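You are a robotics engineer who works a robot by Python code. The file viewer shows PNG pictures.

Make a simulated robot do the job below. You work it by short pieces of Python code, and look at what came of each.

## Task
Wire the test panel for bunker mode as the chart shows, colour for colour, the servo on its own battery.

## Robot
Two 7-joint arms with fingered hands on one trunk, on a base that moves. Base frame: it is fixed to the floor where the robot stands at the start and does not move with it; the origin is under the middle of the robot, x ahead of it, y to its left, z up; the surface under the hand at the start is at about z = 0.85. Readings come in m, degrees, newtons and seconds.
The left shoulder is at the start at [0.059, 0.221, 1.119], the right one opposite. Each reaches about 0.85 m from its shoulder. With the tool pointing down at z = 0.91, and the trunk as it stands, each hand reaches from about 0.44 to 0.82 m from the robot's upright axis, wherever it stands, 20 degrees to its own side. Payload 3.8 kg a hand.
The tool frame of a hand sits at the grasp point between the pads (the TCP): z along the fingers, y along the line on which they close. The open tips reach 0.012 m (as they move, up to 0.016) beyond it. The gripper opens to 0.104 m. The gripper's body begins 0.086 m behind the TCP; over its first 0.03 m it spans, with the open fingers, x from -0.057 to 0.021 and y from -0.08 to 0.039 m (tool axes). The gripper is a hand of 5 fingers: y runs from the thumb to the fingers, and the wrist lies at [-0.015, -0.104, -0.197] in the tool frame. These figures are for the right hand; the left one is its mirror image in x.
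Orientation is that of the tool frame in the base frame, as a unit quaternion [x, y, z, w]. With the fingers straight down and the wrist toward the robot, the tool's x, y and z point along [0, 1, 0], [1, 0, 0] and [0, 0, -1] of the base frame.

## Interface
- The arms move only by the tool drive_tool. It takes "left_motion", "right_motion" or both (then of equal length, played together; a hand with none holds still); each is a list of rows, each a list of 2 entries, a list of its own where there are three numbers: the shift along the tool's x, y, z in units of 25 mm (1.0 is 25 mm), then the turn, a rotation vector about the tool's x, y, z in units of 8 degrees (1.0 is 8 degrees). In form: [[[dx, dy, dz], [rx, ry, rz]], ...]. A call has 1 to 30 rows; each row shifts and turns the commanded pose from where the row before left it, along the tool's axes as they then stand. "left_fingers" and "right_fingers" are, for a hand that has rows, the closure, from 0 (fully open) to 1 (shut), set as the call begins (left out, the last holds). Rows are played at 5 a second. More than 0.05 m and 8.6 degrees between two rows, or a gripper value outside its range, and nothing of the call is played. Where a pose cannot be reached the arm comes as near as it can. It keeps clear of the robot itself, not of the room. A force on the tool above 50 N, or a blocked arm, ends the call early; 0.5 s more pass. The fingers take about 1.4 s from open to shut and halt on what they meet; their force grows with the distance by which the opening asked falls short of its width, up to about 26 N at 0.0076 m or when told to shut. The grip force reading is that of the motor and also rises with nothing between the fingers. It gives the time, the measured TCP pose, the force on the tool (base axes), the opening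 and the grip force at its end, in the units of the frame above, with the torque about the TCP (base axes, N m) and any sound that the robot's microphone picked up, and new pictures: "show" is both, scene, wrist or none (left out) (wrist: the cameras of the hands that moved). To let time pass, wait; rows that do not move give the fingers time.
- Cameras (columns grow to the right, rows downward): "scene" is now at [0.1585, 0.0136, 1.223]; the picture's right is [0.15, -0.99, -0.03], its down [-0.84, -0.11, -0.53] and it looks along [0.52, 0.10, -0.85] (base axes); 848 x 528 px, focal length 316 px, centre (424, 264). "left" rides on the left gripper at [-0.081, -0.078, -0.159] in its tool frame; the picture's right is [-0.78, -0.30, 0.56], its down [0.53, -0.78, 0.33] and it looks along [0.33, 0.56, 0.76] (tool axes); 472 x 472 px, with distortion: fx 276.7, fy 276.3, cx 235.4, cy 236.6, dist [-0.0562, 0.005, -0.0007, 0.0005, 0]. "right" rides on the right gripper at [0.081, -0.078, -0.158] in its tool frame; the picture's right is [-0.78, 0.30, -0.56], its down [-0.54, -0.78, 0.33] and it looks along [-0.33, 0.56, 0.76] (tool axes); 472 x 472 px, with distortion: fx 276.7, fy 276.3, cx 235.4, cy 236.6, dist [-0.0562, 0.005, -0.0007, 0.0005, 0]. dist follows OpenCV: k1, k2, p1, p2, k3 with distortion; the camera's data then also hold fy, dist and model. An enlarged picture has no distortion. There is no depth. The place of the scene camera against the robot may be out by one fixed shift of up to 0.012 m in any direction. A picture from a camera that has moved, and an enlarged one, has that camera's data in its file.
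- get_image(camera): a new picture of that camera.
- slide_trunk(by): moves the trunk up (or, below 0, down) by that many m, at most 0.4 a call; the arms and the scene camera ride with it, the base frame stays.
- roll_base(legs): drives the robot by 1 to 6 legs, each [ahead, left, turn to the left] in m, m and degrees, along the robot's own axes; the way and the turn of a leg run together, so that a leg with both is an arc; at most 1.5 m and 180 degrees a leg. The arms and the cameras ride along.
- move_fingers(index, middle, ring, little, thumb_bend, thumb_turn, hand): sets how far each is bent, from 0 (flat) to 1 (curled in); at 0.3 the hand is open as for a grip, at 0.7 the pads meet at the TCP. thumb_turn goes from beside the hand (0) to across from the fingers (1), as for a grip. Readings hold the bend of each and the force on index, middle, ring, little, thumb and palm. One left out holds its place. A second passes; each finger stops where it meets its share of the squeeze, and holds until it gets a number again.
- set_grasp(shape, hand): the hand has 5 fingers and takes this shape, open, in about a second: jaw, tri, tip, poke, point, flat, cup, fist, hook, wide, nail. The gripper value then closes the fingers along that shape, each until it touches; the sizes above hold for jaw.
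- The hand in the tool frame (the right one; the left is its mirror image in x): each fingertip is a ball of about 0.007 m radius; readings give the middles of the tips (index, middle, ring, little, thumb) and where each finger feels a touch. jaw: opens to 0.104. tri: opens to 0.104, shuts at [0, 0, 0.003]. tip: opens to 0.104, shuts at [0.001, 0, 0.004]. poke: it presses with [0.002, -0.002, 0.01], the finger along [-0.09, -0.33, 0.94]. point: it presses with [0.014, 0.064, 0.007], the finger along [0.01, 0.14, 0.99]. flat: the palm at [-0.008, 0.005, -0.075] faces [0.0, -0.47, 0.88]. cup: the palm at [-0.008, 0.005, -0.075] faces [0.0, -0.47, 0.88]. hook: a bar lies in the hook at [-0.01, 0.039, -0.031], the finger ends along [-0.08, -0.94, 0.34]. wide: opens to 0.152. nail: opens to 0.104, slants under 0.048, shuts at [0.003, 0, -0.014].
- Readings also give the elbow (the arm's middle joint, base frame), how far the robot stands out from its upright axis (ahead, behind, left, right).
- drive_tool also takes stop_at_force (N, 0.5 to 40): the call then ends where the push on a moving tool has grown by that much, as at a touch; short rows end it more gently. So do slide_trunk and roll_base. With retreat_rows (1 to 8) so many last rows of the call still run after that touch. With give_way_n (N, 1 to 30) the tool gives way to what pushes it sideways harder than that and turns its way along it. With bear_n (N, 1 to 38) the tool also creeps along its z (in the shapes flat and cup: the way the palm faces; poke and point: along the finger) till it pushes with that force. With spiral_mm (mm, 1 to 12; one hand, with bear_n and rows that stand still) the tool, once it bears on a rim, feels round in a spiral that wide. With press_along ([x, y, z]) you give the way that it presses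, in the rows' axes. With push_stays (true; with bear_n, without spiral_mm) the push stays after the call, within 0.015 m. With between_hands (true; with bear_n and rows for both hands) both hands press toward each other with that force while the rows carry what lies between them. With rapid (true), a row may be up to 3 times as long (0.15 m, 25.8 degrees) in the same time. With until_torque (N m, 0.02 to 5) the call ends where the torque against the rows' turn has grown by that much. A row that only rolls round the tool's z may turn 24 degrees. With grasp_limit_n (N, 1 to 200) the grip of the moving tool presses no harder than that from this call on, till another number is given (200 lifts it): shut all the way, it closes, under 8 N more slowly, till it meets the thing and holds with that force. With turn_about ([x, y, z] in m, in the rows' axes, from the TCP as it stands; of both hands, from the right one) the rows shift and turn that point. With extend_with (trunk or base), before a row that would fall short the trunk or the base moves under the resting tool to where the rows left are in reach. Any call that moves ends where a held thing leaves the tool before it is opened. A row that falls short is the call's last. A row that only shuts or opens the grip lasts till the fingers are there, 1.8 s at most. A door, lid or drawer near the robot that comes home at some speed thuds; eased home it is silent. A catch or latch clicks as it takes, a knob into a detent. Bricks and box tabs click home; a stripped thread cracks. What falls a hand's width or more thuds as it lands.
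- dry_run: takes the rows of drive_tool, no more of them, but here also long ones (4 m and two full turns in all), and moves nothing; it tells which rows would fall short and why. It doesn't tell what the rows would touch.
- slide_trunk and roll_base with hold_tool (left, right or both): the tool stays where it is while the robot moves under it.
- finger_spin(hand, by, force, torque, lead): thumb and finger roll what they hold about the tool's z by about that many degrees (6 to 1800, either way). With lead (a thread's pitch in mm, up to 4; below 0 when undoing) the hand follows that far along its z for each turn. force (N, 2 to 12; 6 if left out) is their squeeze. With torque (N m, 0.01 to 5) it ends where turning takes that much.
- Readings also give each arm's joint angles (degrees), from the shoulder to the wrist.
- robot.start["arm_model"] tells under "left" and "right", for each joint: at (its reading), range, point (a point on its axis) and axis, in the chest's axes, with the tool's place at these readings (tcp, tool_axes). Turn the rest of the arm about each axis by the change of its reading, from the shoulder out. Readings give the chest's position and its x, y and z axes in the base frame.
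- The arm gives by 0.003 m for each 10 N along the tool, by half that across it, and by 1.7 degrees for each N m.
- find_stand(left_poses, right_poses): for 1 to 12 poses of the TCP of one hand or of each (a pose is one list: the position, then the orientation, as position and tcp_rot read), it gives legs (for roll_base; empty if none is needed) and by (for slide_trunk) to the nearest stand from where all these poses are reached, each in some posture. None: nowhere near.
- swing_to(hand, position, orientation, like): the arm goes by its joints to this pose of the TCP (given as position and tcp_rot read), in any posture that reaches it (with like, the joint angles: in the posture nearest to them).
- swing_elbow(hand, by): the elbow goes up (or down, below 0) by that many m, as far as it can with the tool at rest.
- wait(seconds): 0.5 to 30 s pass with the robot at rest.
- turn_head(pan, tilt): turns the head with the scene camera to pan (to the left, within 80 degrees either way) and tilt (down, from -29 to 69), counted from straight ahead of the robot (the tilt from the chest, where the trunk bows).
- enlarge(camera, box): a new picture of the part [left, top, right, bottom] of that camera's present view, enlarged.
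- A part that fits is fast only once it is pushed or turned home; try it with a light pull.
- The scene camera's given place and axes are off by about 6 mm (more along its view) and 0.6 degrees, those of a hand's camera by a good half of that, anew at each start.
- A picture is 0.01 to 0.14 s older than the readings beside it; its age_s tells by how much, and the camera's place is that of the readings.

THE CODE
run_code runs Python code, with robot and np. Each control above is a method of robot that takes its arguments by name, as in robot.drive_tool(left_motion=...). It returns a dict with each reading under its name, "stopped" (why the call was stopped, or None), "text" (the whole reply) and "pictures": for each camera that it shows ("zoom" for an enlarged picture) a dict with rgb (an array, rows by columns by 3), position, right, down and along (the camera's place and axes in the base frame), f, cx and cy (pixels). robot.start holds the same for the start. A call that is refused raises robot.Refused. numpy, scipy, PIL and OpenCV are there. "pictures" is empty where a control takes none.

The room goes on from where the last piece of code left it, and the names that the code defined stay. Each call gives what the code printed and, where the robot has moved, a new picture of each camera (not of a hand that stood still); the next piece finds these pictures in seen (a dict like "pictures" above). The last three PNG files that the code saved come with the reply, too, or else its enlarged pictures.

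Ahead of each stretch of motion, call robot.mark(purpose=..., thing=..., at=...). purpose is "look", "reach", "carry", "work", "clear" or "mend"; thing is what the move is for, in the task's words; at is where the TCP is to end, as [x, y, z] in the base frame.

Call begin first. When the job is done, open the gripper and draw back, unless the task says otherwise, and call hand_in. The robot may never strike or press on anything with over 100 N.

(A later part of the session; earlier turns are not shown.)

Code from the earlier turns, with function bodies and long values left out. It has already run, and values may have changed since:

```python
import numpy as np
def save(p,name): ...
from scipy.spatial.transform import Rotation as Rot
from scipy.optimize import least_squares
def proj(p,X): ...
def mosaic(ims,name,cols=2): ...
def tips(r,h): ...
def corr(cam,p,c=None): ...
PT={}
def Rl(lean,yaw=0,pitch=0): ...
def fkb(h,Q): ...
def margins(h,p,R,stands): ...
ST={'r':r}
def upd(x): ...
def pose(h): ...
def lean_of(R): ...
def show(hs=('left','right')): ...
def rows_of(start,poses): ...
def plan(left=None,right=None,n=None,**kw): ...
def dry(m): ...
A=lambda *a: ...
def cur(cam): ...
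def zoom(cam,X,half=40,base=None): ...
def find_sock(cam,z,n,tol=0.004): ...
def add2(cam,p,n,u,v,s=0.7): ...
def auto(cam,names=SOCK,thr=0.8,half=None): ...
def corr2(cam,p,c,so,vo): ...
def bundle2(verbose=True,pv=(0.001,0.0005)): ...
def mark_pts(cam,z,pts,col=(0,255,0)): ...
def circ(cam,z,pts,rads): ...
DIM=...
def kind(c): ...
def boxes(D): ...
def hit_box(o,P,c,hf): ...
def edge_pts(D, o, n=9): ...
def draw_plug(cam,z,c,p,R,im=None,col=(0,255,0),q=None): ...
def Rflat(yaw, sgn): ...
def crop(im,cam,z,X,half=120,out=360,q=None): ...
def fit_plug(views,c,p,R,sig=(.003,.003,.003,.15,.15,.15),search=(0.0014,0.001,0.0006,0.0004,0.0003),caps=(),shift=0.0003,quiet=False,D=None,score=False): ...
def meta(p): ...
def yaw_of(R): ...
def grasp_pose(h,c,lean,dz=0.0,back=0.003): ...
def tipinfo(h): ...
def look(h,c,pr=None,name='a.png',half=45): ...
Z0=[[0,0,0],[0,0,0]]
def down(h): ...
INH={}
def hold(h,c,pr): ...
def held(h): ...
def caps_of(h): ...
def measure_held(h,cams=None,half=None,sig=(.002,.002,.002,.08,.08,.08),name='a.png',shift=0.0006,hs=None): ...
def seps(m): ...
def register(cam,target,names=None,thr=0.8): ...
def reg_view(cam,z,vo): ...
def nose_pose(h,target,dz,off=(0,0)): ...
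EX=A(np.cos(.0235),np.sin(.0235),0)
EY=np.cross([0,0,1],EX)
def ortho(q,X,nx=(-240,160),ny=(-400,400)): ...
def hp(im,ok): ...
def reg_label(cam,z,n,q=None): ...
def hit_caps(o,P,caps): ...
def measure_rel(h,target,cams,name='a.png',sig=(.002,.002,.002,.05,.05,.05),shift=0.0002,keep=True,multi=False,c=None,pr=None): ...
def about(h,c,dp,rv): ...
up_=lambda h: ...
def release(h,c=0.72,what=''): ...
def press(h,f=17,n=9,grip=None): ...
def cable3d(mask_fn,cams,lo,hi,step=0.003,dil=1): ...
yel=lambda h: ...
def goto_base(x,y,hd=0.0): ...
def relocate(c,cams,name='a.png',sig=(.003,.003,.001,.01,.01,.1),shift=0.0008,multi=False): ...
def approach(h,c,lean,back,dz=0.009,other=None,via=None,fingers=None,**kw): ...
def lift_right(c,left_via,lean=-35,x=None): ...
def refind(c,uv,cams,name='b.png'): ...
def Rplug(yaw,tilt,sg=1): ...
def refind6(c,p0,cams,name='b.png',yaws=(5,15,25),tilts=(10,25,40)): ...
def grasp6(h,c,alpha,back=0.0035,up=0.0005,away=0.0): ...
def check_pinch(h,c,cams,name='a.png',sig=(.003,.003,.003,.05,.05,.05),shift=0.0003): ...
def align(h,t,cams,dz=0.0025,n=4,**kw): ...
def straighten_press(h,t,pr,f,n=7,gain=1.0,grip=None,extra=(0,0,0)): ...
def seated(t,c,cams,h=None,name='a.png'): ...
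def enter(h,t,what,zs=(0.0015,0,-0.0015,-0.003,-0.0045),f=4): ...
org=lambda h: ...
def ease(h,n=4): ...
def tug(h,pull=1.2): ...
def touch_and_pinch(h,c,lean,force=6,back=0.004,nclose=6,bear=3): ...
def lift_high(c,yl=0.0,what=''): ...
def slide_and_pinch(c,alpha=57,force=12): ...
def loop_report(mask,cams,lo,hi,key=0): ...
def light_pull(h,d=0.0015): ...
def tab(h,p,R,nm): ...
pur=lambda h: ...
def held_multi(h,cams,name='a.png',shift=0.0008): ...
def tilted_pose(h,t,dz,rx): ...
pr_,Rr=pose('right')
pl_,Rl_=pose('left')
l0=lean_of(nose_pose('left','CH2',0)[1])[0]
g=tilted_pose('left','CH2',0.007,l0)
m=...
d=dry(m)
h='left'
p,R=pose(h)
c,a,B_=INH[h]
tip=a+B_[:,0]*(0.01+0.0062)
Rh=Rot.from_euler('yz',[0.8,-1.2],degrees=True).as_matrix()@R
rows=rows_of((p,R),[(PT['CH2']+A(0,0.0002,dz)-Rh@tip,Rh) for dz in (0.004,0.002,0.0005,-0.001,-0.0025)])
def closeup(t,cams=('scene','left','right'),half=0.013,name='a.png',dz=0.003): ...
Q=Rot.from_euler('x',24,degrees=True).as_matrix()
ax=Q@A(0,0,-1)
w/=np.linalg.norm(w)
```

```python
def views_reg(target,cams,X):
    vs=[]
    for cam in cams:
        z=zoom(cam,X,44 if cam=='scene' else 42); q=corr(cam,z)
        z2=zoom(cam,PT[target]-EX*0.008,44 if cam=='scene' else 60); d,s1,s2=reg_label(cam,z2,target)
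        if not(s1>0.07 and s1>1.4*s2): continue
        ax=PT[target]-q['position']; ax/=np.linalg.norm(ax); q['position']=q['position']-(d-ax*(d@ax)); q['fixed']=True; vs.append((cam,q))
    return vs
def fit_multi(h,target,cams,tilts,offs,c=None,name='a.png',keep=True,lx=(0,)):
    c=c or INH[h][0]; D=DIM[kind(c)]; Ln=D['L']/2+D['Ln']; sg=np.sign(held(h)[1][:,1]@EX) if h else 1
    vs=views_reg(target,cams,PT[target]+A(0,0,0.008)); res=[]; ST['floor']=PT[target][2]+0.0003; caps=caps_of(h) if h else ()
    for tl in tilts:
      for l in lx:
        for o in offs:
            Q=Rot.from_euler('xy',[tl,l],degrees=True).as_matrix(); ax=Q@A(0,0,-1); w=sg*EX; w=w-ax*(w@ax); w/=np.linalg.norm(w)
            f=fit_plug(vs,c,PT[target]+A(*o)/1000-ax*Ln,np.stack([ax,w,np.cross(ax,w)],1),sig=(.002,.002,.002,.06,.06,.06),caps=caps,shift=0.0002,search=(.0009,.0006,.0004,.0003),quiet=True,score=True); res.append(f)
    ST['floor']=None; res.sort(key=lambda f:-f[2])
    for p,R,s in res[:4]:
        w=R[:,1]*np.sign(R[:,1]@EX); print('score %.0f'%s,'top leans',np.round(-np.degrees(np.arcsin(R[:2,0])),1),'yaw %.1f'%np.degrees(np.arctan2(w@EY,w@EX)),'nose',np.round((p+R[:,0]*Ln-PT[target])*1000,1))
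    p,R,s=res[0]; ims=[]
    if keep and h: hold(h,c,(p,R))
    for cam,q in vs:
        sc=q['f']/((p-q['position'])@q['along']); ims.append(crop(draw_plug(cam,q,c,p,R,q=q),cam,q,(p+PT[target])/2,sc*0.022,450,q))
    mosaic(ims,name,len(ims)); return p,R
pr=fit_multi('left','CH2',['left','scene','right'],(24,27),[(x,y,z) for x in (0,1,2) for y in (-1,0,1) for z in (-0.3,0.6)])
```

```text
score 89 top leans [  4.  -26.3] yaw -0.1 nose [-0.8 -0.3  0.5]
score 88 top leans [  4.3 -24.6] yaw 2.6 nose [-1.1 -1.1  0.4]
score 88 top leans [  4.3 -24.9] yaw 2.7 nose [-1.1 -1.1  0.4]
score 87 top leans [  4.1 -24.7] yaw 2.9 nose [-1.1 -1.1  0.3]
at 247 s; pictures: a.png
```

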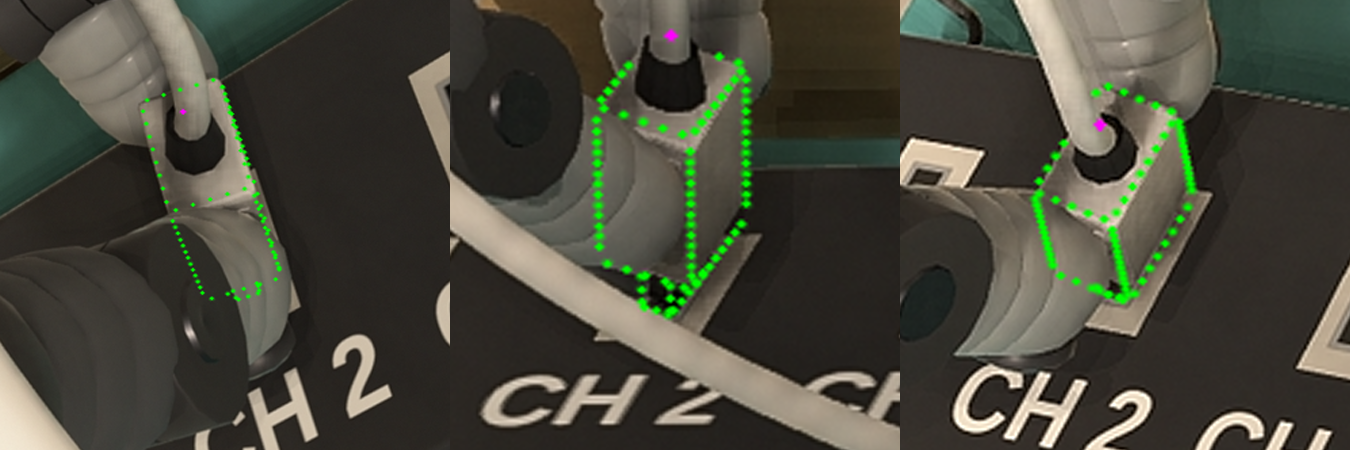

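```python
def reg_crops(target,cams,dz=0.011,half=0.019,out=620,off=(0,0),name='a.png',gamma=0.7):
    X=PT[target]+A(off[0],off[1],dz); vs=views_reg(target,cams,X); ims=[]; CR={}
    for cam,q in vs:
        sc=q['f']/((X-q['position'])@q['along']); u,v=proj(q,X)[0]; k=out/(2*sc*half); CR[cam]=(q,u,v,k,out)
        im=crop(q['rgb'],cam,q,X,sc*half,out,q); ims.append((255*(im/255.)**gamma).astype(np.uint8))
    mosaic(ims,name,len(ims)); ST['CR']=CR; ST['CRorder']=[c for c,q in vs]; print(ST['CRorder'])
def cpx(x,y):
    out=list(ST['CR'].values())[0][4]; cam=ST['CRorder'][int(x//out)]; q,u,v,k,out=ST['CR'][cam]; return q,u+(x%out-out/2)/k,v+(y-out/2)/k
reg_crops('CH2',['scene','right','left'],off=(0,-0.005))
```

```text
['scene', 'right', 'left']
at 247 s; pictures: a.png
```

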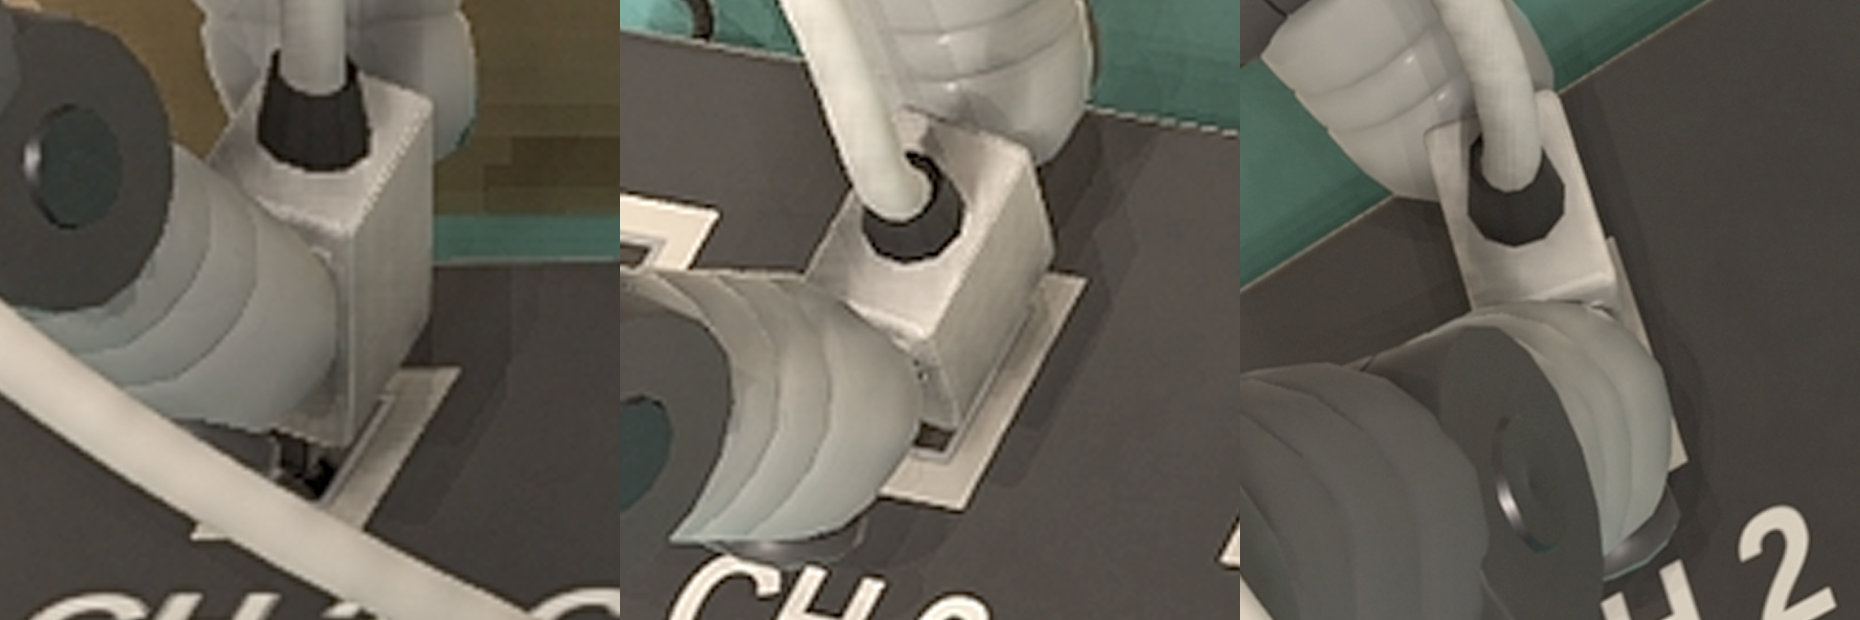

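```python
def manual_fit(h,target,obs,tilt0=0,c=None,keep=True):
    # obs: (name 'TFR' top/bottom, front/back, right/left, x, y)
    c=c or INH[h][0]; D=DIM[kind(c)]; Ln=D['L']/2+D['Ln']; b=0.0002
    def P(x):
        Q=Rot.from_euler('z',1.35,degrees=True).as_matrix()@Rot.from_euler('zyx',x[3:6][::-1],degrees=True).as_matrix(); return PT[target]+x[:3]/1000,Q
    def res(x):
        n,Q=P(x); r=[]
        for nm,X,Y in obs:
            loc=A((D['W']/2-b)*(-1 if nm[1]=='F' else 1),(D['T']/2-b)*(-1 if nm[2]=='R' else 1),D['Ln']+(D['L']-b if nm[0]=='T' else b))
            q,u,v=cpx(X,Y); W=n+Q@loc; r+=list((proj(q,W)[0]-[u,v])/q['f']*((W-q['position'])@q['along'])*1000)
        return np.array(r)
    s=least_squares(res,A(0,0,0,tilt0,0,0)); n,Q=P(s.x); print('nose mm',np.round(s.x[:3],1),'top leans (x,y)',np.round(np.degrees(np.arcsin(Q[:2,2])),1),'yaw %.1f'%s.x[5],'rms %.2f'%np.sqrt(np.mean(s.fun**2)))
    ax=-Q[:,2]; sg=np.sign(held(h)[1][:,1]@EX) if h else 1; w=Q[:,0]*sg; pr=(n-ax*Ln,np.stack([ax,w,np.cross(ax,w)],1))
    if keep and h: hold(h,c,pr)
    return pr
pr=manual_fit('left','CH2',[('TFR',349,236),('TBR',432,102),('BFR',351,446),('BBR',431,315),('TFR',927,338),('TBR',1028,150),('BFR',958,428),('BBR',1054,250),('TFL',808,274),('TBR',1554,91),('TBL',1425,131),('TFR',1613,285)],24)
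t=tips(ST['r'],'left'); print(np.round(pr[1].T@(t[0]-pr[0])*1000,1),np.round(pr[1].T@(t[4]-pr[0])*1000,1))
```

```text
nose mm [2.2 1.4 0.2] top leans (x,y) [ -2.5 -29.4] yaw -0.9 rms 0.21
[ -5.2 -10.3   1.7] [-6.3 14.   2.9]
at 247 s; pictures: none, as the robot has not moved
```

```python
h='left'; p,R=pose(h); c,a,B_=INH[h]; tip=a+B_[:,0]*0.0162
Rh=Rot.from_euler('yz',[1.8,0.6],degrees=True).as_matrix()@R
rows=rows_of((p,R),[(PT['CH2']+A(*o)/1000-Rh@tip,Rh) for o in ((1.2,0.9,1.6),(0.1,0.3,1.6),(0.1,0.3,0.2),(0.1,0.3,-1.2),(0.1,0.3,-2.5))])
upd(robot.drive_tool(left_motion=rows,stop_at_force=2.5)); show([h]); tipinfo(h); print('moved',pose(h)[0]-p, 'nose est',np.round((pose(h)[0]+pose(h)[1]@tip-PT['CH2'])*1000,1))
reg_crops('CH2',['scene','right','left'],off=(0,-0.005))
```

```text
STOPPED: stopped in row 5 (left hand): the force on the tool changed by as much as was asked; the commanded pose now lies on the row's line, as far along as the tool got
l [0.6046 0.5332 0.8993] lean,yaw,pitch [-0.1  1.9 -0.6] F [0.2, -0.3, 1.3] w 0.0092 g 6.9 q [ 54  66 -38  96  60 -66  24] elb [0.1835, 0.6297, 1.0439]
t 248.4 base [0.0131, 0.1487, 0.2] chest [0.0352, 0.149, 1.1265] []
left index [0.6182 0.5325 0.8955] thumb [0.5939 0.5332 0.8969] tool [-0.0012, 0.0135, 0.0039] [0.0004, -0.0107, 0.0023] ff [6.6, 0.0, 0.1, 0.0, 6.8, 0.1] T [0.01, 0.01, 0.02] [('left_touch', [[-0.0002, 0.0081, 0.0039], None, None, None, [-0.0002, -0.0052, 0.0026]])]
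moved [-0.0004 -0.0014 -0.0012] nose est [ 1.  -0.  -1.1]
['scene', 'right', 'left']
at 248 s; pictures: scene, a.png
```

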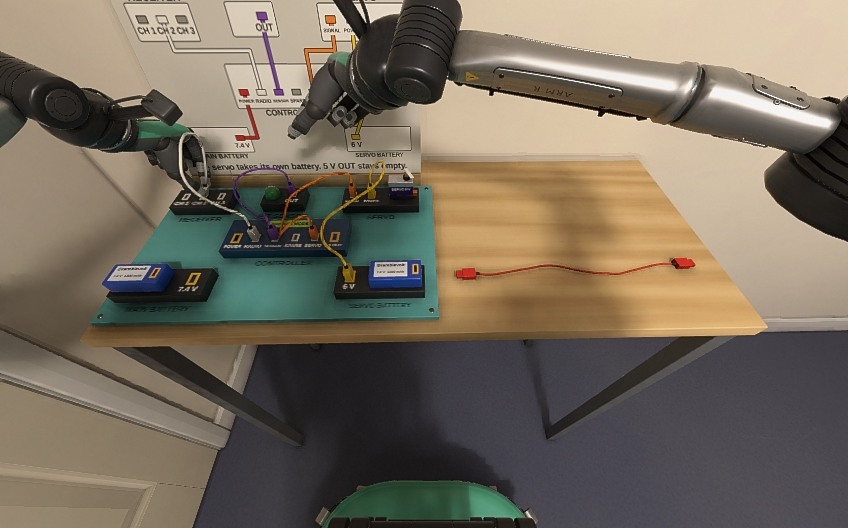

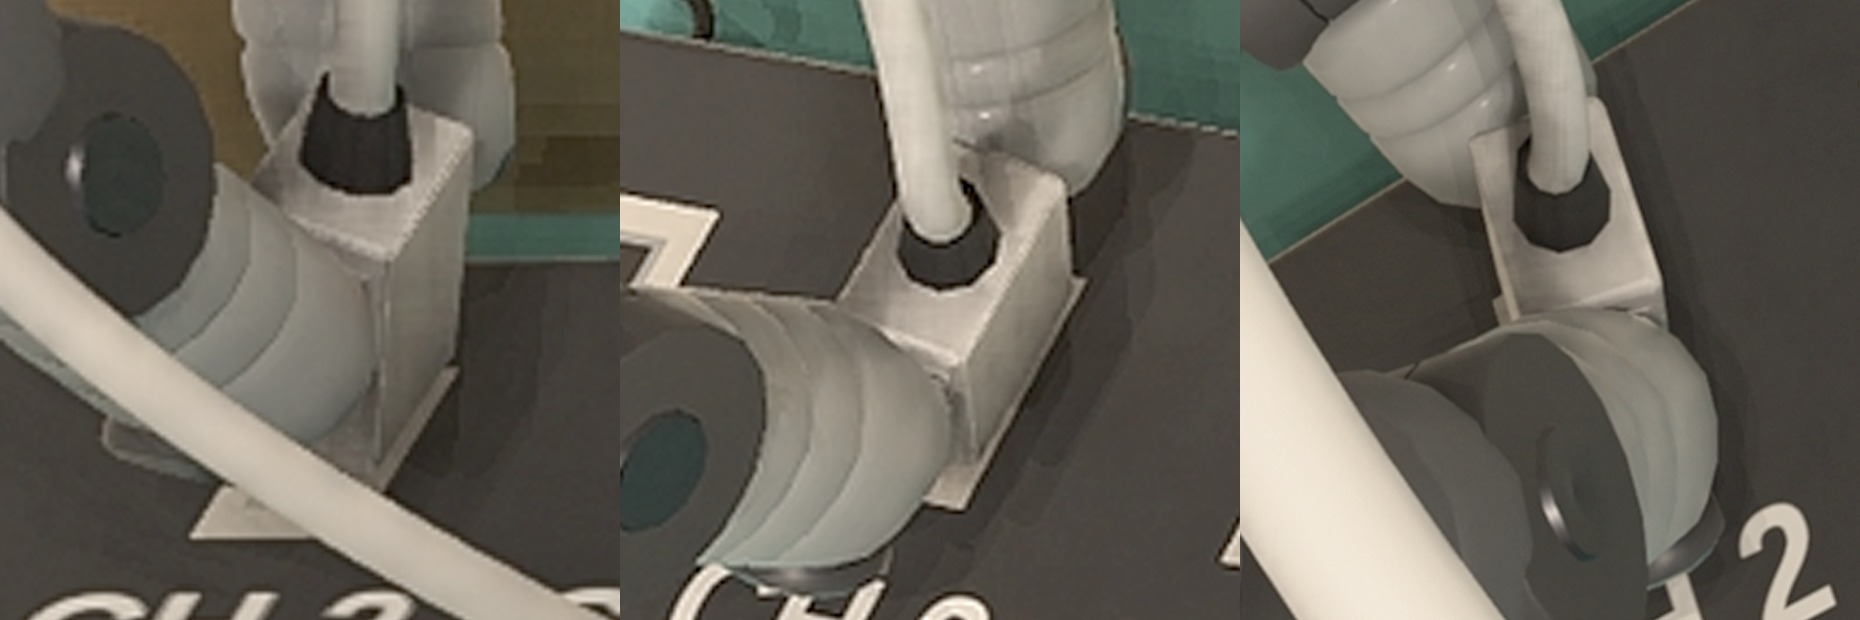

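```python
pr=manual_fit('left','CH2',[('TFR',388,259),('TBR',472,130),('BFR',379,470),('BBR',456,345),('TFR',959,363),('TBR',1064,181),('BFR',972,462),('BBR',1071,283),('TFL',838,299),('TBR',1597,97),('TBL',1471,141),('TFR',1658,290)],28)
t=tips(ST['r'],'left'); print(np.round(pr[1].T@(t[0]-pr[0])*1000,1),np.round(pr[1].T@(t[4]-pr[0])*1000,1))
```

```text
nose mm [ 0.5 -0.2 -0.5] top leans (x,y) [ -0.5 -31. ] yaw -1.0 rms 0.24
[ -4.6 -10.7   2.1] [-5.6 13.5  3.6]
at 248 s; pictures: none, as the robot has not moved
```

```python
h='left'; p,R=pose(h); tp=tips(ST['r'],h); c0=(tp[0]+tp[4])/2; L_,t_=0.0213,0.00285
f=lambda ph:A(0,-L_*np.sin(np.radians(ph))+t_*np.cos(np.radians(ph)),L_*np.cos(np.radians(ph))+t_*np.sin(np.radians(ph)))
ks=(0.12,0.3,0.5,0.7,0.88,1)
rows=rows_of((p,R),[about(h,c0,f(31*(1-k))-f(31)+A(-0.0003*k,0,0),A(-2*k,0,0.8*k)) for k in ks])+[Z0]
upd(robot.drive_tool(left_motion=rows,bear_n=2.5,press_along=down(h))); show([h]); tipinfo(h); print('moved',pose(h)[0]-p,ST['r'].get('heard'))
reg_crops('CH2',['scene','right','left'])
```

```text
l [0.6043 0.5454 0.8992] lean,yaw,pitch [ 1.6  2.6 -0.6] F [0.2, -0.6, 2.7] w 0.0093 g 6.9 q [ 54  68 -36  95  62 -64  23] elb [0.18, 0.6346, 1.0442]
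t 250.2 base [0.0131, 0.1487, 0.2] chest [0.0352, 0.149, 1.1265] []
left index [0.6179 0.5447 0.8955] thumb [0.5944 0.5439 0.8961] tool [-0.0012, 0.0135, 0.0039] [-0.001, -0.01, 0.003] ff [6.8, 0.0, 0.0, 0.1, 6.9, 0.0] T [-0.05, -0.01, 0.01] [('left_touch', [[-0.0013, 0.008, 0.0031], None, None, None, [-0.0009, -0.0046, 0.003]])]
moved [-0.0003  0.0122 -0.0001] None
['scene', 'right', 'left']
at 250 s; pictures: scene, left, a.png
```

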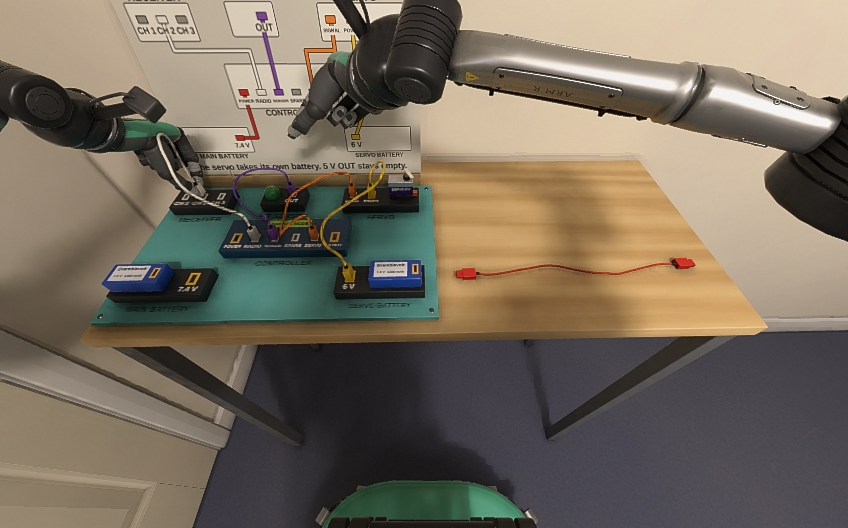

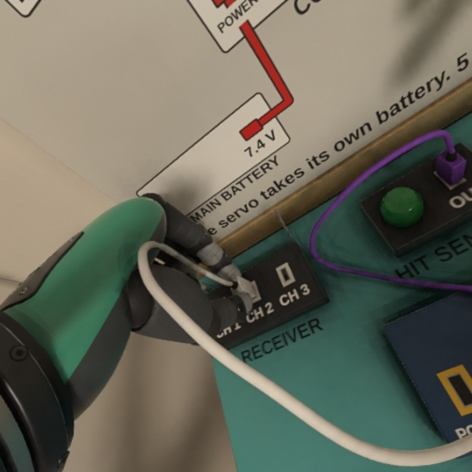

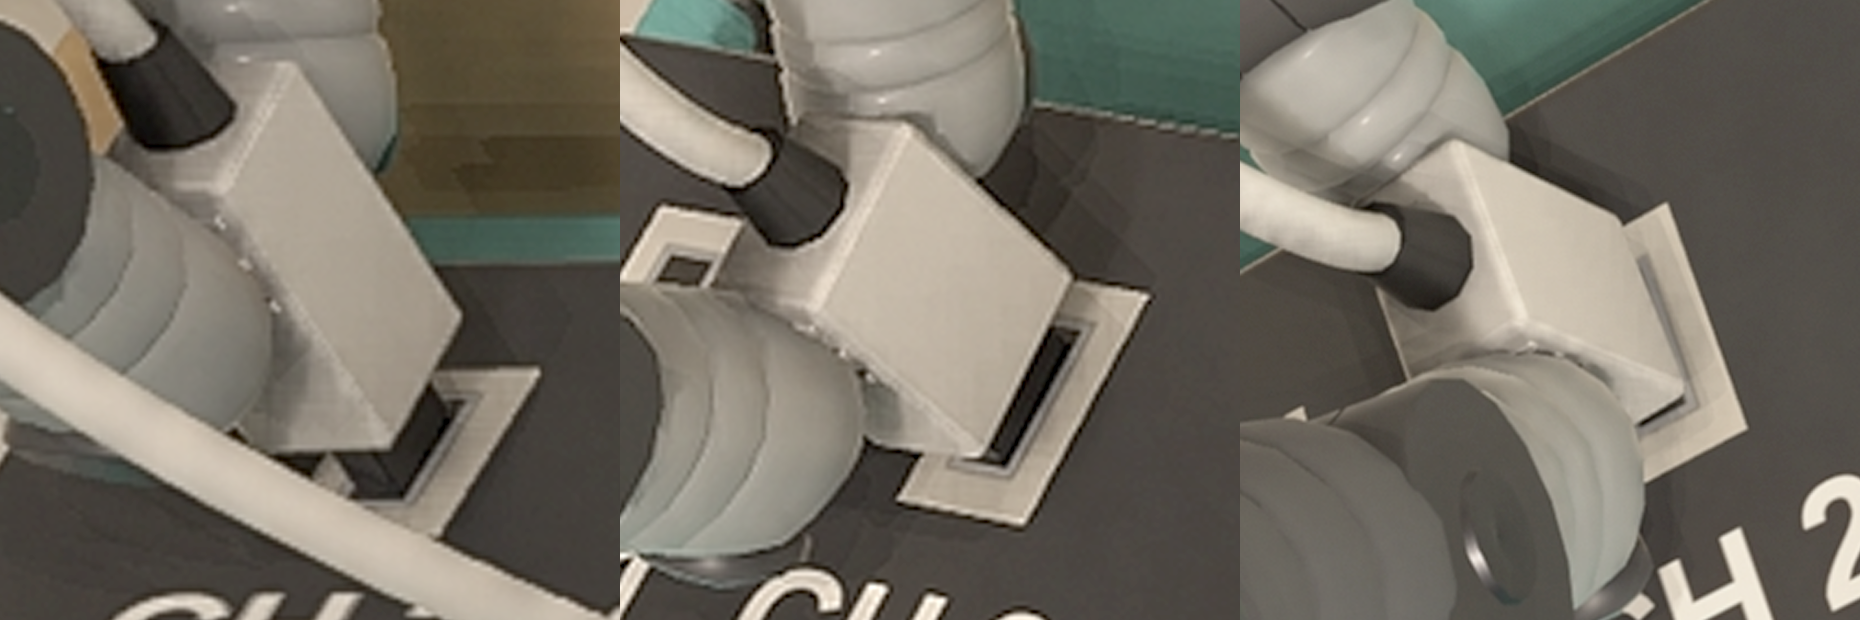

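```python
pr=manual_fit('left','CH2',[('TFR',226,191),('TBR',293,62),('BFR',391,448),('BBR',461,317),('TFR',819,311),('TBR',908,122),('BFR',982,456),('BBR',1073,278),('TBR',1454,140),('TFR',1526,324),('BFR',1684,388)],0)
t=tips(ST['r'],'left'); print(np.round(pr[1].T@(t[0]-pr[0])*1000,1),np.round(pr[1].T@(t[4]-pr[0])*1000,1))
nose=pr[0]+pr[1][:,0]*0.0162-PT['CH2']
if np.abs(nose[:2]).max()<0.0009 and np.abs(pr[1][:2,0]).max()<0.09:
    straighten_press('left','CH2',pr,12,n=9,grip=14)
    reg_crops('CH2',['scene','right','left'])
```

```text
nose mm [-0.2  0.1 -0.9] top leans (x,y) [-0.8 -1.9] yaw 3.3 rms 0.14
[ -2.8 -11.5   2.7] [-3.8 12.   3.9]
l [0.604  0.545  0.8932] lean,yaw,pitch [ 1.6  0.4 -0.5] F [-0.5, -0.8, 11.5] w 0.0088 g 14.1 q [ 53  67 -37  93  64 -64  19] elb [0.1812, 0.6343, 1.0404]
t 252.2 base [0.0131, 0.1487, 0.2] chest [0.0331, 0.1488, 1.1279] ['heard: snap']
left index [0.6162 0.5434 0.8889] thumb [0.594  0.5438 0.8901] tool [-0.0016, 0.0122, 0.0044] [-0.001, -0.01, 0.003] ff [13.8, 0.0, 0.0, 0.0, 14.7, 0.1] T [-0.05, 0.03, 0.0] [('left_touch', [[-0.0014, 0.0078, 0.0038], None, None, None, [-0.0007, -0.0056, 0.0027]])]
moved [-0.0003 -0.0004 -0.006 ] heard snap
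['scene', 'right', 'left']
at 252 s; pictures: scene, left, a.png
```

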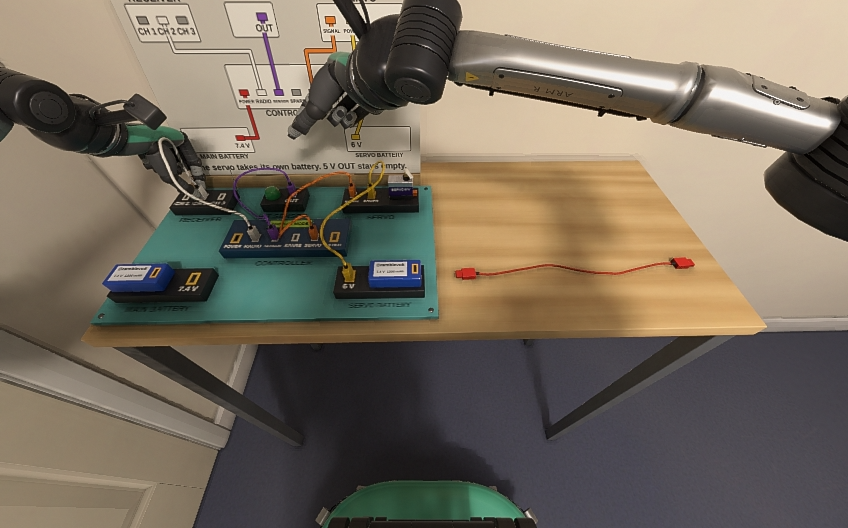

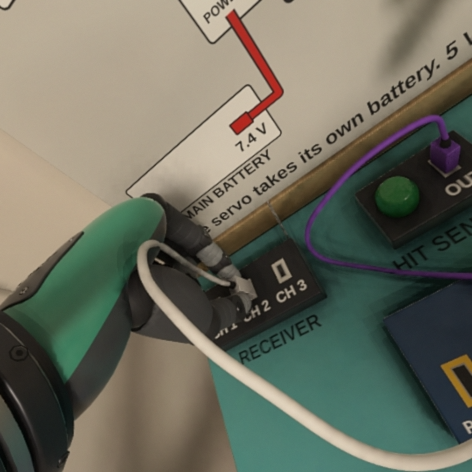

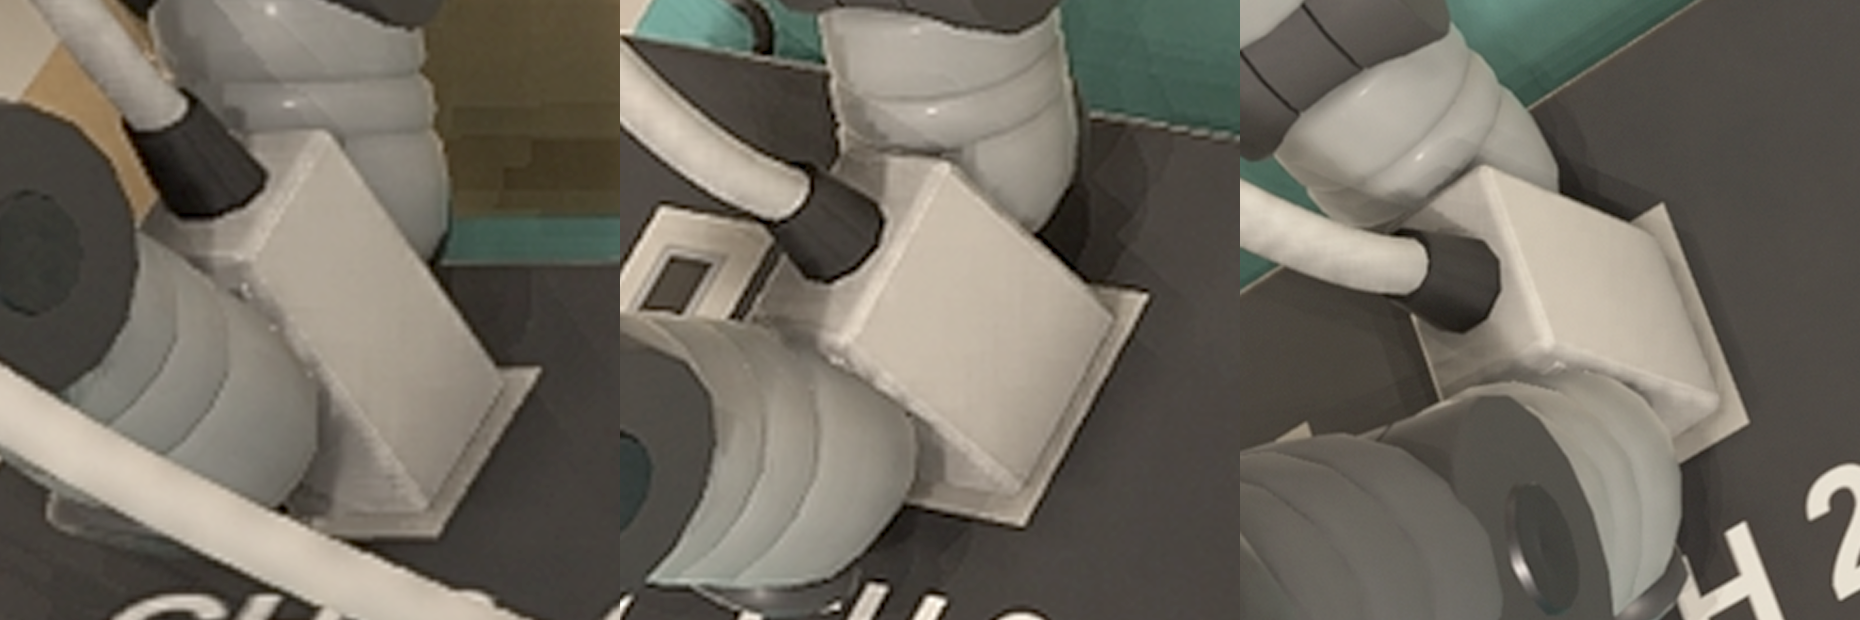

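```python
ease('left')
F0=ST['r']['left_ft_force'][2]
light_pull('left',float(np.clip((F0+2.0)/2200,0.0012,0.002)))
print(ST['r']['left_mean force'])
reg_crops('CH2',['scene','right','left'])
```

```text
ease F [-0.5, 0.1, 3.1] [-0.44, -0.57, 6.09] moved [ 0.0004 -0.0002  0.0004] heard None
pull 2.0 mm F [0.2, -1.5, -1.4] [0.4, -1.09, -0.98] moved [-0.0008  0.0011  0.0023] heard None
[0.4, -1.09, -0.98]
['scene', 'right', 'left']
at 254 s; pictures: scene, a.png
```

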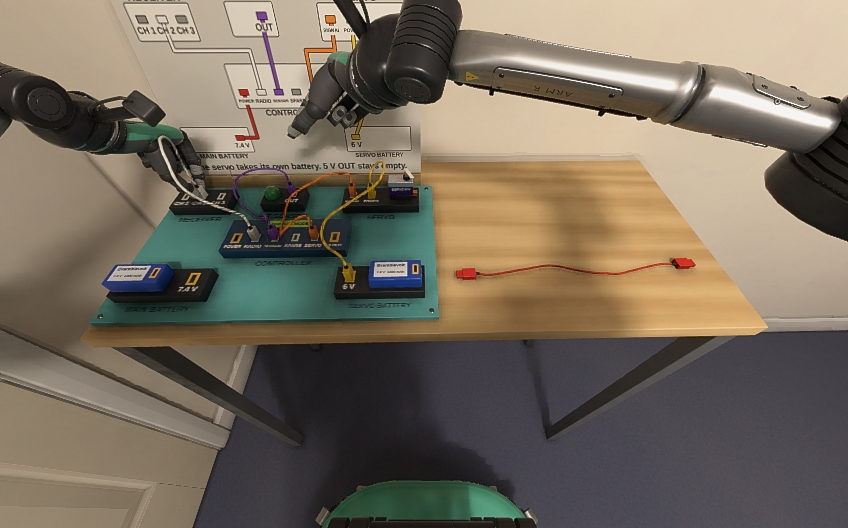

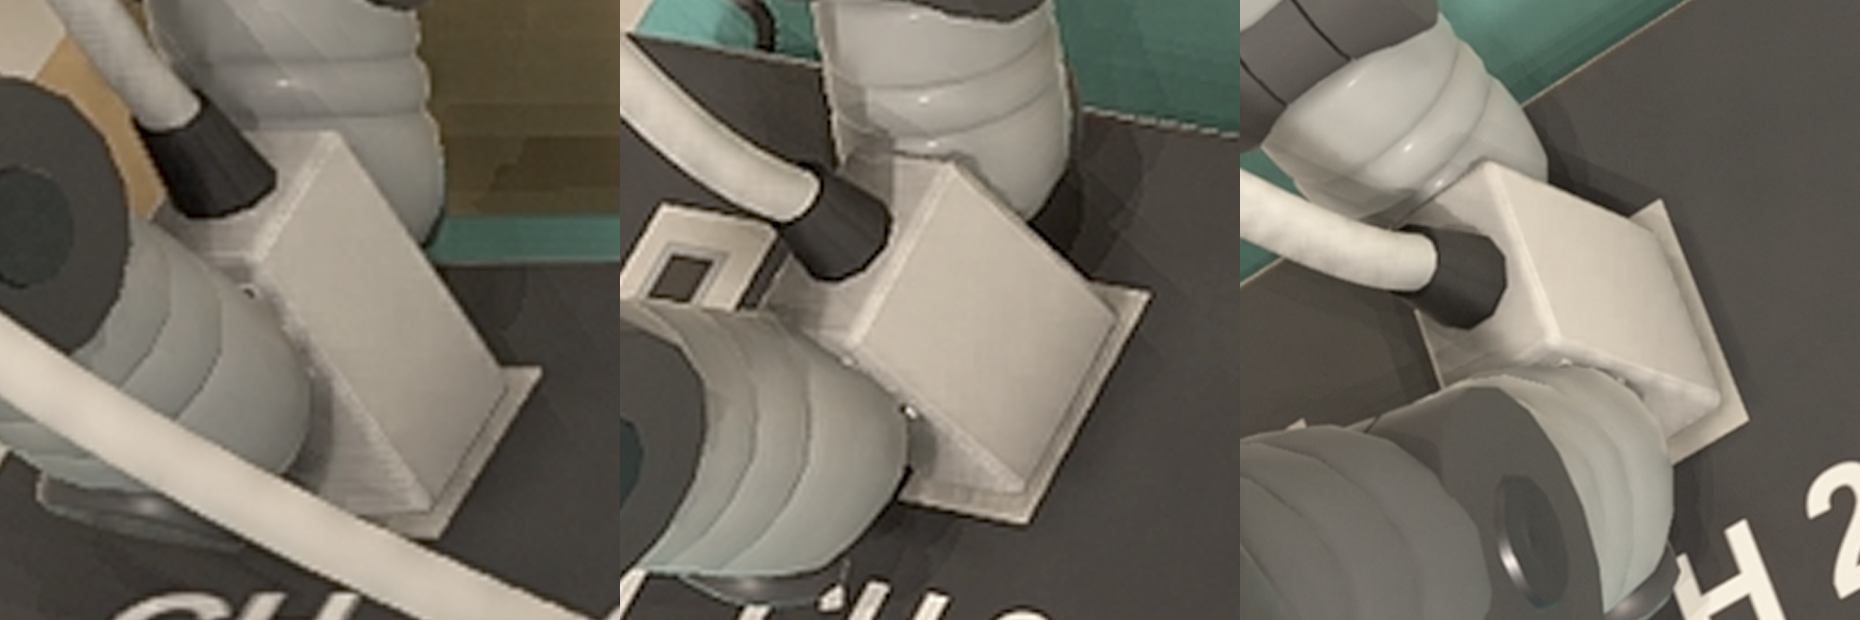

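```python
release('left',0.76,'white plug in CH 2'); tipinfo('left')
wht=lambda h:(h[...,1]<60)&(h[...,2]>150)
loop_report(wht,['left','scene','right'],(0.47,0.41,0.9),(0.62,0.56,1.01))
X=A(0.54,0.49,0.94); mosaic([zoom('right',X,90),zoom('scene',X,70)],'a.png',2)
```

```text
l [0.6036 0.5462 0.8962] lean,yaw,pitch [1.5 0.3 0.1] F [1.1, 0.6, -0.2] w 0.0258 g 0.1 q [ 54  67 -36  94  64 -65  19] elb [0.1805, 0.63, 1.0426]
t 256.1 base [0.0131, 0.1487, 0.2] chest [0.0352, 0.149, 1.1261] []
left index [0.6228 0.5462 0.8928] thumb [0.5831 0.5464 0.8928] tool [0.0, 0.0192, 0.0034] [0.0004, -0.0205, 0.0034] ff [0.0, 0.0, 0.0, 0.2, 0.0, 0.0] T [0.02, -0.03, 0.01] []
[[0.506, 0.464, 0.964], [0.506, 0.484, 0.952], [0.508, 0.472, 0.974], [0.508, 0.492, 0.948], [0.512, 0.478, 0.982], [0.514, 0.482, 0.976], [0.518, 0.482, 0.99], [0.518, 0.486, 0.982], [0.514, 0.496, 0.956], [0.526, 0.488, 0.994], [0.526, 0.492, 0.987], [0.534, 0.492, 1.004], [0.536, 0.496, 0.996], [0.544, 0.5, 1.004], [0.54, 0.524, 0.94], [0.546, 0.532, 0.934], [0.55, 0.506, 1.002], [0.55, 0.538, 0.928], [0.554, 0.506, 1.006], [0.55, 0.516, 0.97], [0.556, 0.546, 0.92], [0.562, 0.554, 0.912], [0.562, 0.512, 1.004], [0.56, 0.546, 0.932], [0.566, 0.559, 0.908], [0.564, 0.55, 0.922], [0.566, 0.558, 0.916], [0.571, 0.516, 1.005], [0.576, 0.458, 1.006], [0.571, 0.506, 0.965], [0.578, 0.522, 1.0], [0.576, 0.512, 0.954], [0.582, 0.464, 1.002], [0.582, 0.476, 1.006], [0.583, 0.52, 0.941], [0.586, 0.528, 0.996], [0.588, 0.458, 1.006], [0.586, 0.486, 1.0], [0.583, 0.496, 0.9], [0.586, 0.522, 0.958], [0.588, 0.524, 0.934], [0.584, 0.521, 1.002], [0.591, 0.47, 0.996], [0.591, 0.526, 0.948], [0.59, 0.462, 1.004], [0.59, 0.492, 0.998], [0.594, 0.538, 0.986], [0.596, 0.532, 0.938], [0.596, 0.476, 0.99], [0.598, 0.546, 0.98], [0.604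, 0.424, 1.004], [0.603, 0.54, 0.928], [0.606, 0.436, 1.004], [0.604, 0.538, 0.942], [0.602, 0.538, 0.9], [0.606, 0.544, 0.916], [0.61, 0.42, 0.996], [0.61, 0.444, 0.998], [0.612, 0.43, 0.994], [0.608, 0.544, 0.932], [0.614, 0.444, 0.988], [0.608, 0.546, 0.904], [0.612, 0.548, 0.922], [0.616, 0.428, 1.004], [0.616, 0.454, 0.986], [0.616, 0.416, 0.99], [0.618, 0.422, 0.98], [0.618, 0.438, 1.002], [0.618, 0.448, 1.004], [0.612, 0.56, 0.96], [0.618, 0.432, 0.976], [0.619, 0.448, 0.976], [0.618, 0.554, 0.914], [0.62, 0.424, 0.994], [0.62, 0.444, 0.994], [0.62, 0.462, 0.974], [0.618, 0.488, 1.006], [0.62, 0.42, 0.97], [0.62, 0.434, 0.99], [0.62, 0.46, 0.994], [0.62, 0.41, 0.978], [0.62, 0.439, 0.968], [0.62, 0.452, 0.966], [0.62, 0.472, 0.97], [0.62, 0.492, 1.002]]
at 256 s; pictures: scene, left, a.png
```

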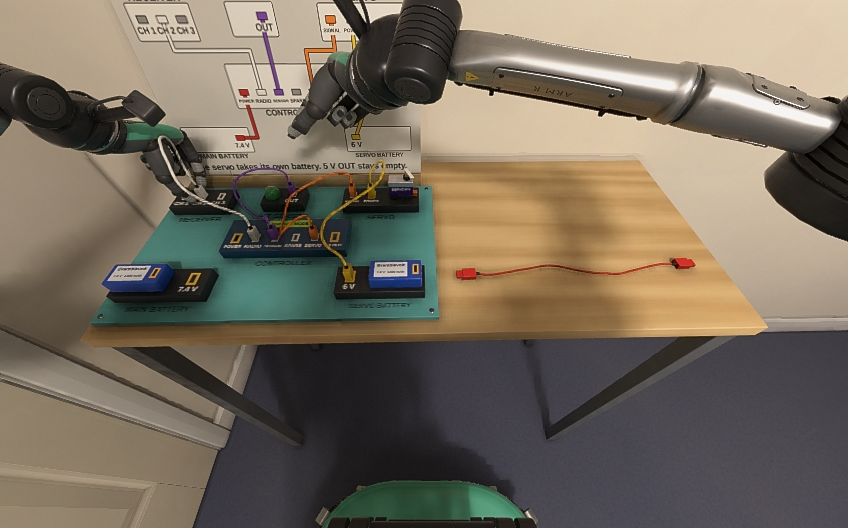

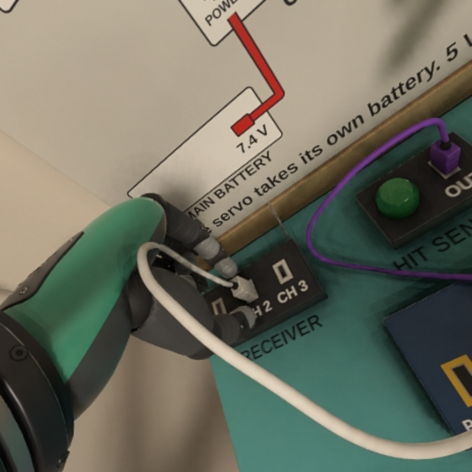

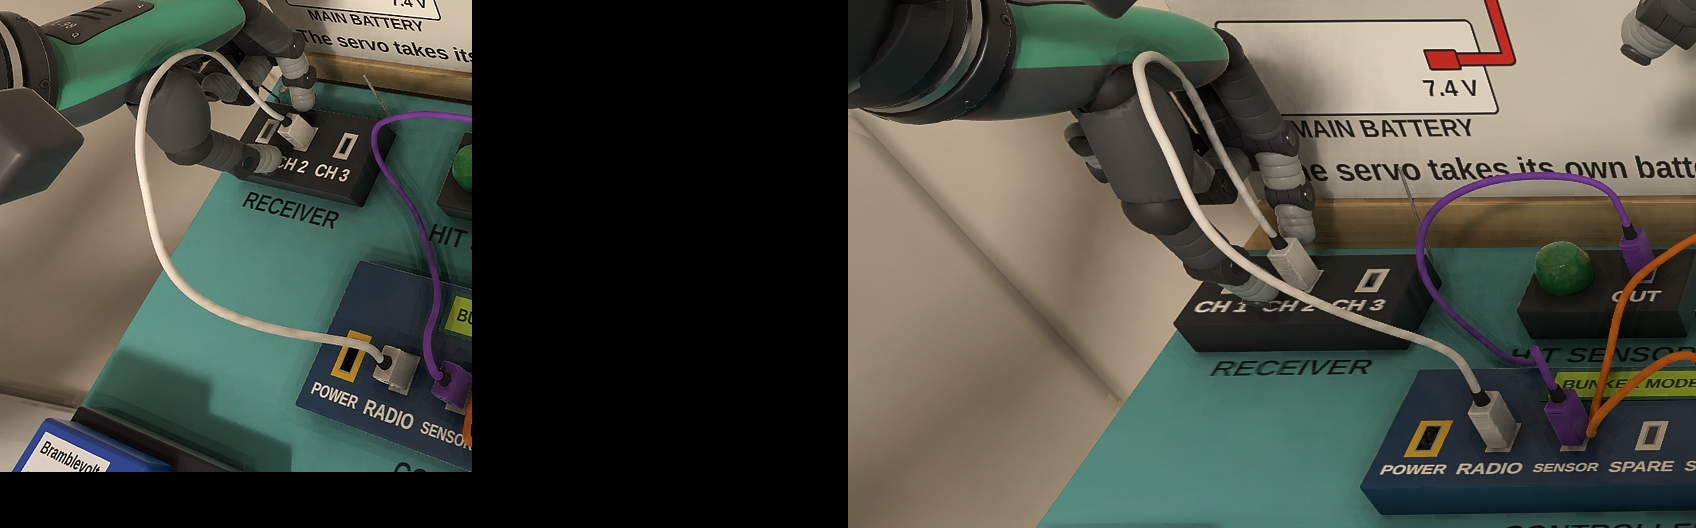

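```python
xs=(-0.16,-0.12,-0.08,-0.04,0.0); ys=(0.0,0.04,0.08,0.12,0.16,0.20,0.24)
def tab(h,p,R,nm,hd=0):
    M=margins(h,p,R,[(x,y,hd,0) for x in xs for y in ys]).reshape(len(xs),len(ys)); print(nm,hd); print(np.round(M).astype(int))
tab('right',(0.483,-0.232,0.86),Rl(56,4),'R pick')
tab('left',(0.461,0.09,0.868),Rl(-34,4),'L pick')
tab('left',(0.509,0.456,0.895),Rl(30,1),'L POWER')
tab('right',(0.432,0.474,0.895),Rl(-35,1),'R V74')
tab('right',(0.432,0.474,0.895),Rl(-35,1),'R V74',15)
tab('left',(0.509,0.456,0.895),Rl(30,1),'L POWER',15)
tab('right',(0.509,0.443,0.895),Rl(-35,1),'R POWER')
tab('left',(0.432,0.487,0.895),Rl(25,1),'L V74')
```

```text
R pick 0
[[21 21 19 16 13 11 10]
 [20 20 17 13 10  7  5]
 [18 18 15 10  7  3  1]
 [16 16 13  8  3 -1 -1]
 [13 13 11  4 -1 -1 -1]]
L pick 0
[[24 23 20 11 -1 -1 -1]
 [22 21 20 15  7 -1 -1]
 [20 20 20 17 10  1 -1]
 [20 20 19 17 10  3 -1]
 [19 20 19 16 10  3 -1]]
L POWER 0
[[13 28 38 46 51 56 59]
 [34 45 52 58 60 56 53]
 [48 55 59 54 49 45 43]
 [55 57 50 45 40 36 33]
 [35 41 42 36 31 27 24]]
R V74 0
[[-1 -1 -1 -1  4 14 22]
 [-1 -1 -1 -1  8 17 25]
 [-1 -1 -1  2 11 18 26]
 [-1 -1 -1  3 11 19 27]
 [-1 -1 -1  4 11 18 25]]
R V74 15
[[-1 -1  9 20 29 33 31]
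 [-1  0 13 22 30 29 27]
 [-1  4 14 22 30 27 24]
 [-1  6 14 22 28 25 22]
 [-1  5 13 20 27 25 21]]
L POWER 15
[[-1 -1  1 18 27 33 37]
 [-9 20 32 39 45 50 50]
 [28 39 47 54 56 57 57]
 [44 51 54 56 54 50 47]
 [49 53 54 48 44 40 37]]
R POWER 0
[[-1 -1 -1 -1 -1  7 18]
 [-1 -1 -1 -1  6 16 25]
 [-1 -1 -1  1 12 21 29]
 [-1 -1 -1  6 15 23 31]
 [-1 -1 -1  9 17 25 28]]
L V74 0
[[43 53 58 57 52 47 44]
 [55 60 53 47 42 38 34]
 [40 45 45 39 33 29 26]
 [39 44 37 31 25 21 17]
 [41 37 30 24 18 13  9]]
at 256 s; pictures: none, as the robot has not moved
```

```python
pr_,Rr=pose('right'); pl_,Rl_=pose('left')
m=plan(left=[(pl_+A(-0.003,0.004,0.04),Rl_),(A(0.592,0.565,1.0),Rl(4,0)),(A(0.575,0.545,1.06),Rl(2,0)),(A(0.555,0.43,1.07),Rl(-5,2)),(A(0.55,0.26,1.05),Rl(-15,4))],
       right=[(A(0.565,0.22,1.045),Rl(-30,1)),(A(0.565,0.06,1.045),Rl(0,3)),(A(0.575,-0.10,0.99),Rl(35,4))])
d=dry(m); print(seps(m))
if 'every row' in d['text']:
    robot.mark(purpose='reach',thing='red lead',at=[0.483,-0.23,0.91])
    upd(robot.drive_tool(**m,right_fingers=0.70)); show()
    pr=seated('CH2','WL',['scene'],None,'b.png'); save(zoom('scene',A(0.54,0.45,0.92),80),'c.png')
    goto_base(-0.09,0.06)
    relocate('RR',['right','scene'],'a.png',sig=(.004,.004,.002,.01,.01,.1),multi=True)
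```

```text
16 rows: every row is in reach
left fingertips at the last pose, as now bent (base frame): [[0.57, 0.263, 1.046], [0.546, 0.257, 1.099], [0.542, 0.27, 1.111], [0.542, 0.279, 1.12], [0.53, 0.26, 1.047]]
right fingertips at the last pose, as now bent (base frame): [[0.594, -0.1, 0.986], [0.57, -0.08, 1.033], [0.567, -0.088, 1.049], [0.566, -0.094, 1.06], [0.554, -0.102, 0.986]]
[0.265 0.281 0.309 0.341 0.365 0.384 0.397 0.397 0.391 0.387 0.384 0.38  0.376 0.372 0.368 0.366]
l [0.5529 0.2606 1.0484] lean,yaw,pitch [-14.6   3.6   0.2] F [-0.1, 0.8, 0.2] w 0.0258 g 0.1 q [ 102   33  -72  105   56 -107   59] elb [0.3291, 0.5061, 1.1406]
r [ 0.5762 -0.0989  0.9893] lean,yaw,pitch [35.1  4.3  0.2] F [0.8, -0.4, 0.1] w 0.032 g 0.1 q [ 122   49 -108  112 -126   88 -133] elb [0.2745, -0.2744, 1.1904]
t 260.0 base [0.0131, 0.1487, 0.2] chest [0.0349, 0.1491, 1.1262] []
 reg scene [-0.24 -0.63] 0.80/0.29 True;
score 38 shifts [0. 0.] top leans to (x,y) deg [-0.8 -0.1] yaw -0.5 nose-socket mm [ 0.   0.1 -6.2] gap -0.0
l [0.4463 0.1706 1.0508] lean,yaw,pitch [-14.6   3.6   0. ] F [0.4, -0.4, -0.2] w 0.0258 g 0.0 q [ 102   34  -72  105   56 -107   59] elb [0.2284, 0.4186, 1.1417]
r [ 0.4701 -0.1902  0.9901] lean,yaw,pitch [35.1  4.2  0.1] F [0.4, 0.5, 0.7] w 0.032 g 0.0 q [ 122   49 -108  112 -126   88 -133] elb [0.1705, -0.3625, 1.1883]
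t 261.8 base [-0.0864, 0.0603, 0.2] chest [-0.0689, 0.0605, 1.1268] []
RR score 142 moved [-1.7  0.3  1. ] [ 0.4809 -0.2358  0.8548] yaw 4.5 shifts [ 0.3  0.5 -0.2 -0.3]
at 262 s; pictures: scene, right, left, b.png, c.png, a.png
```

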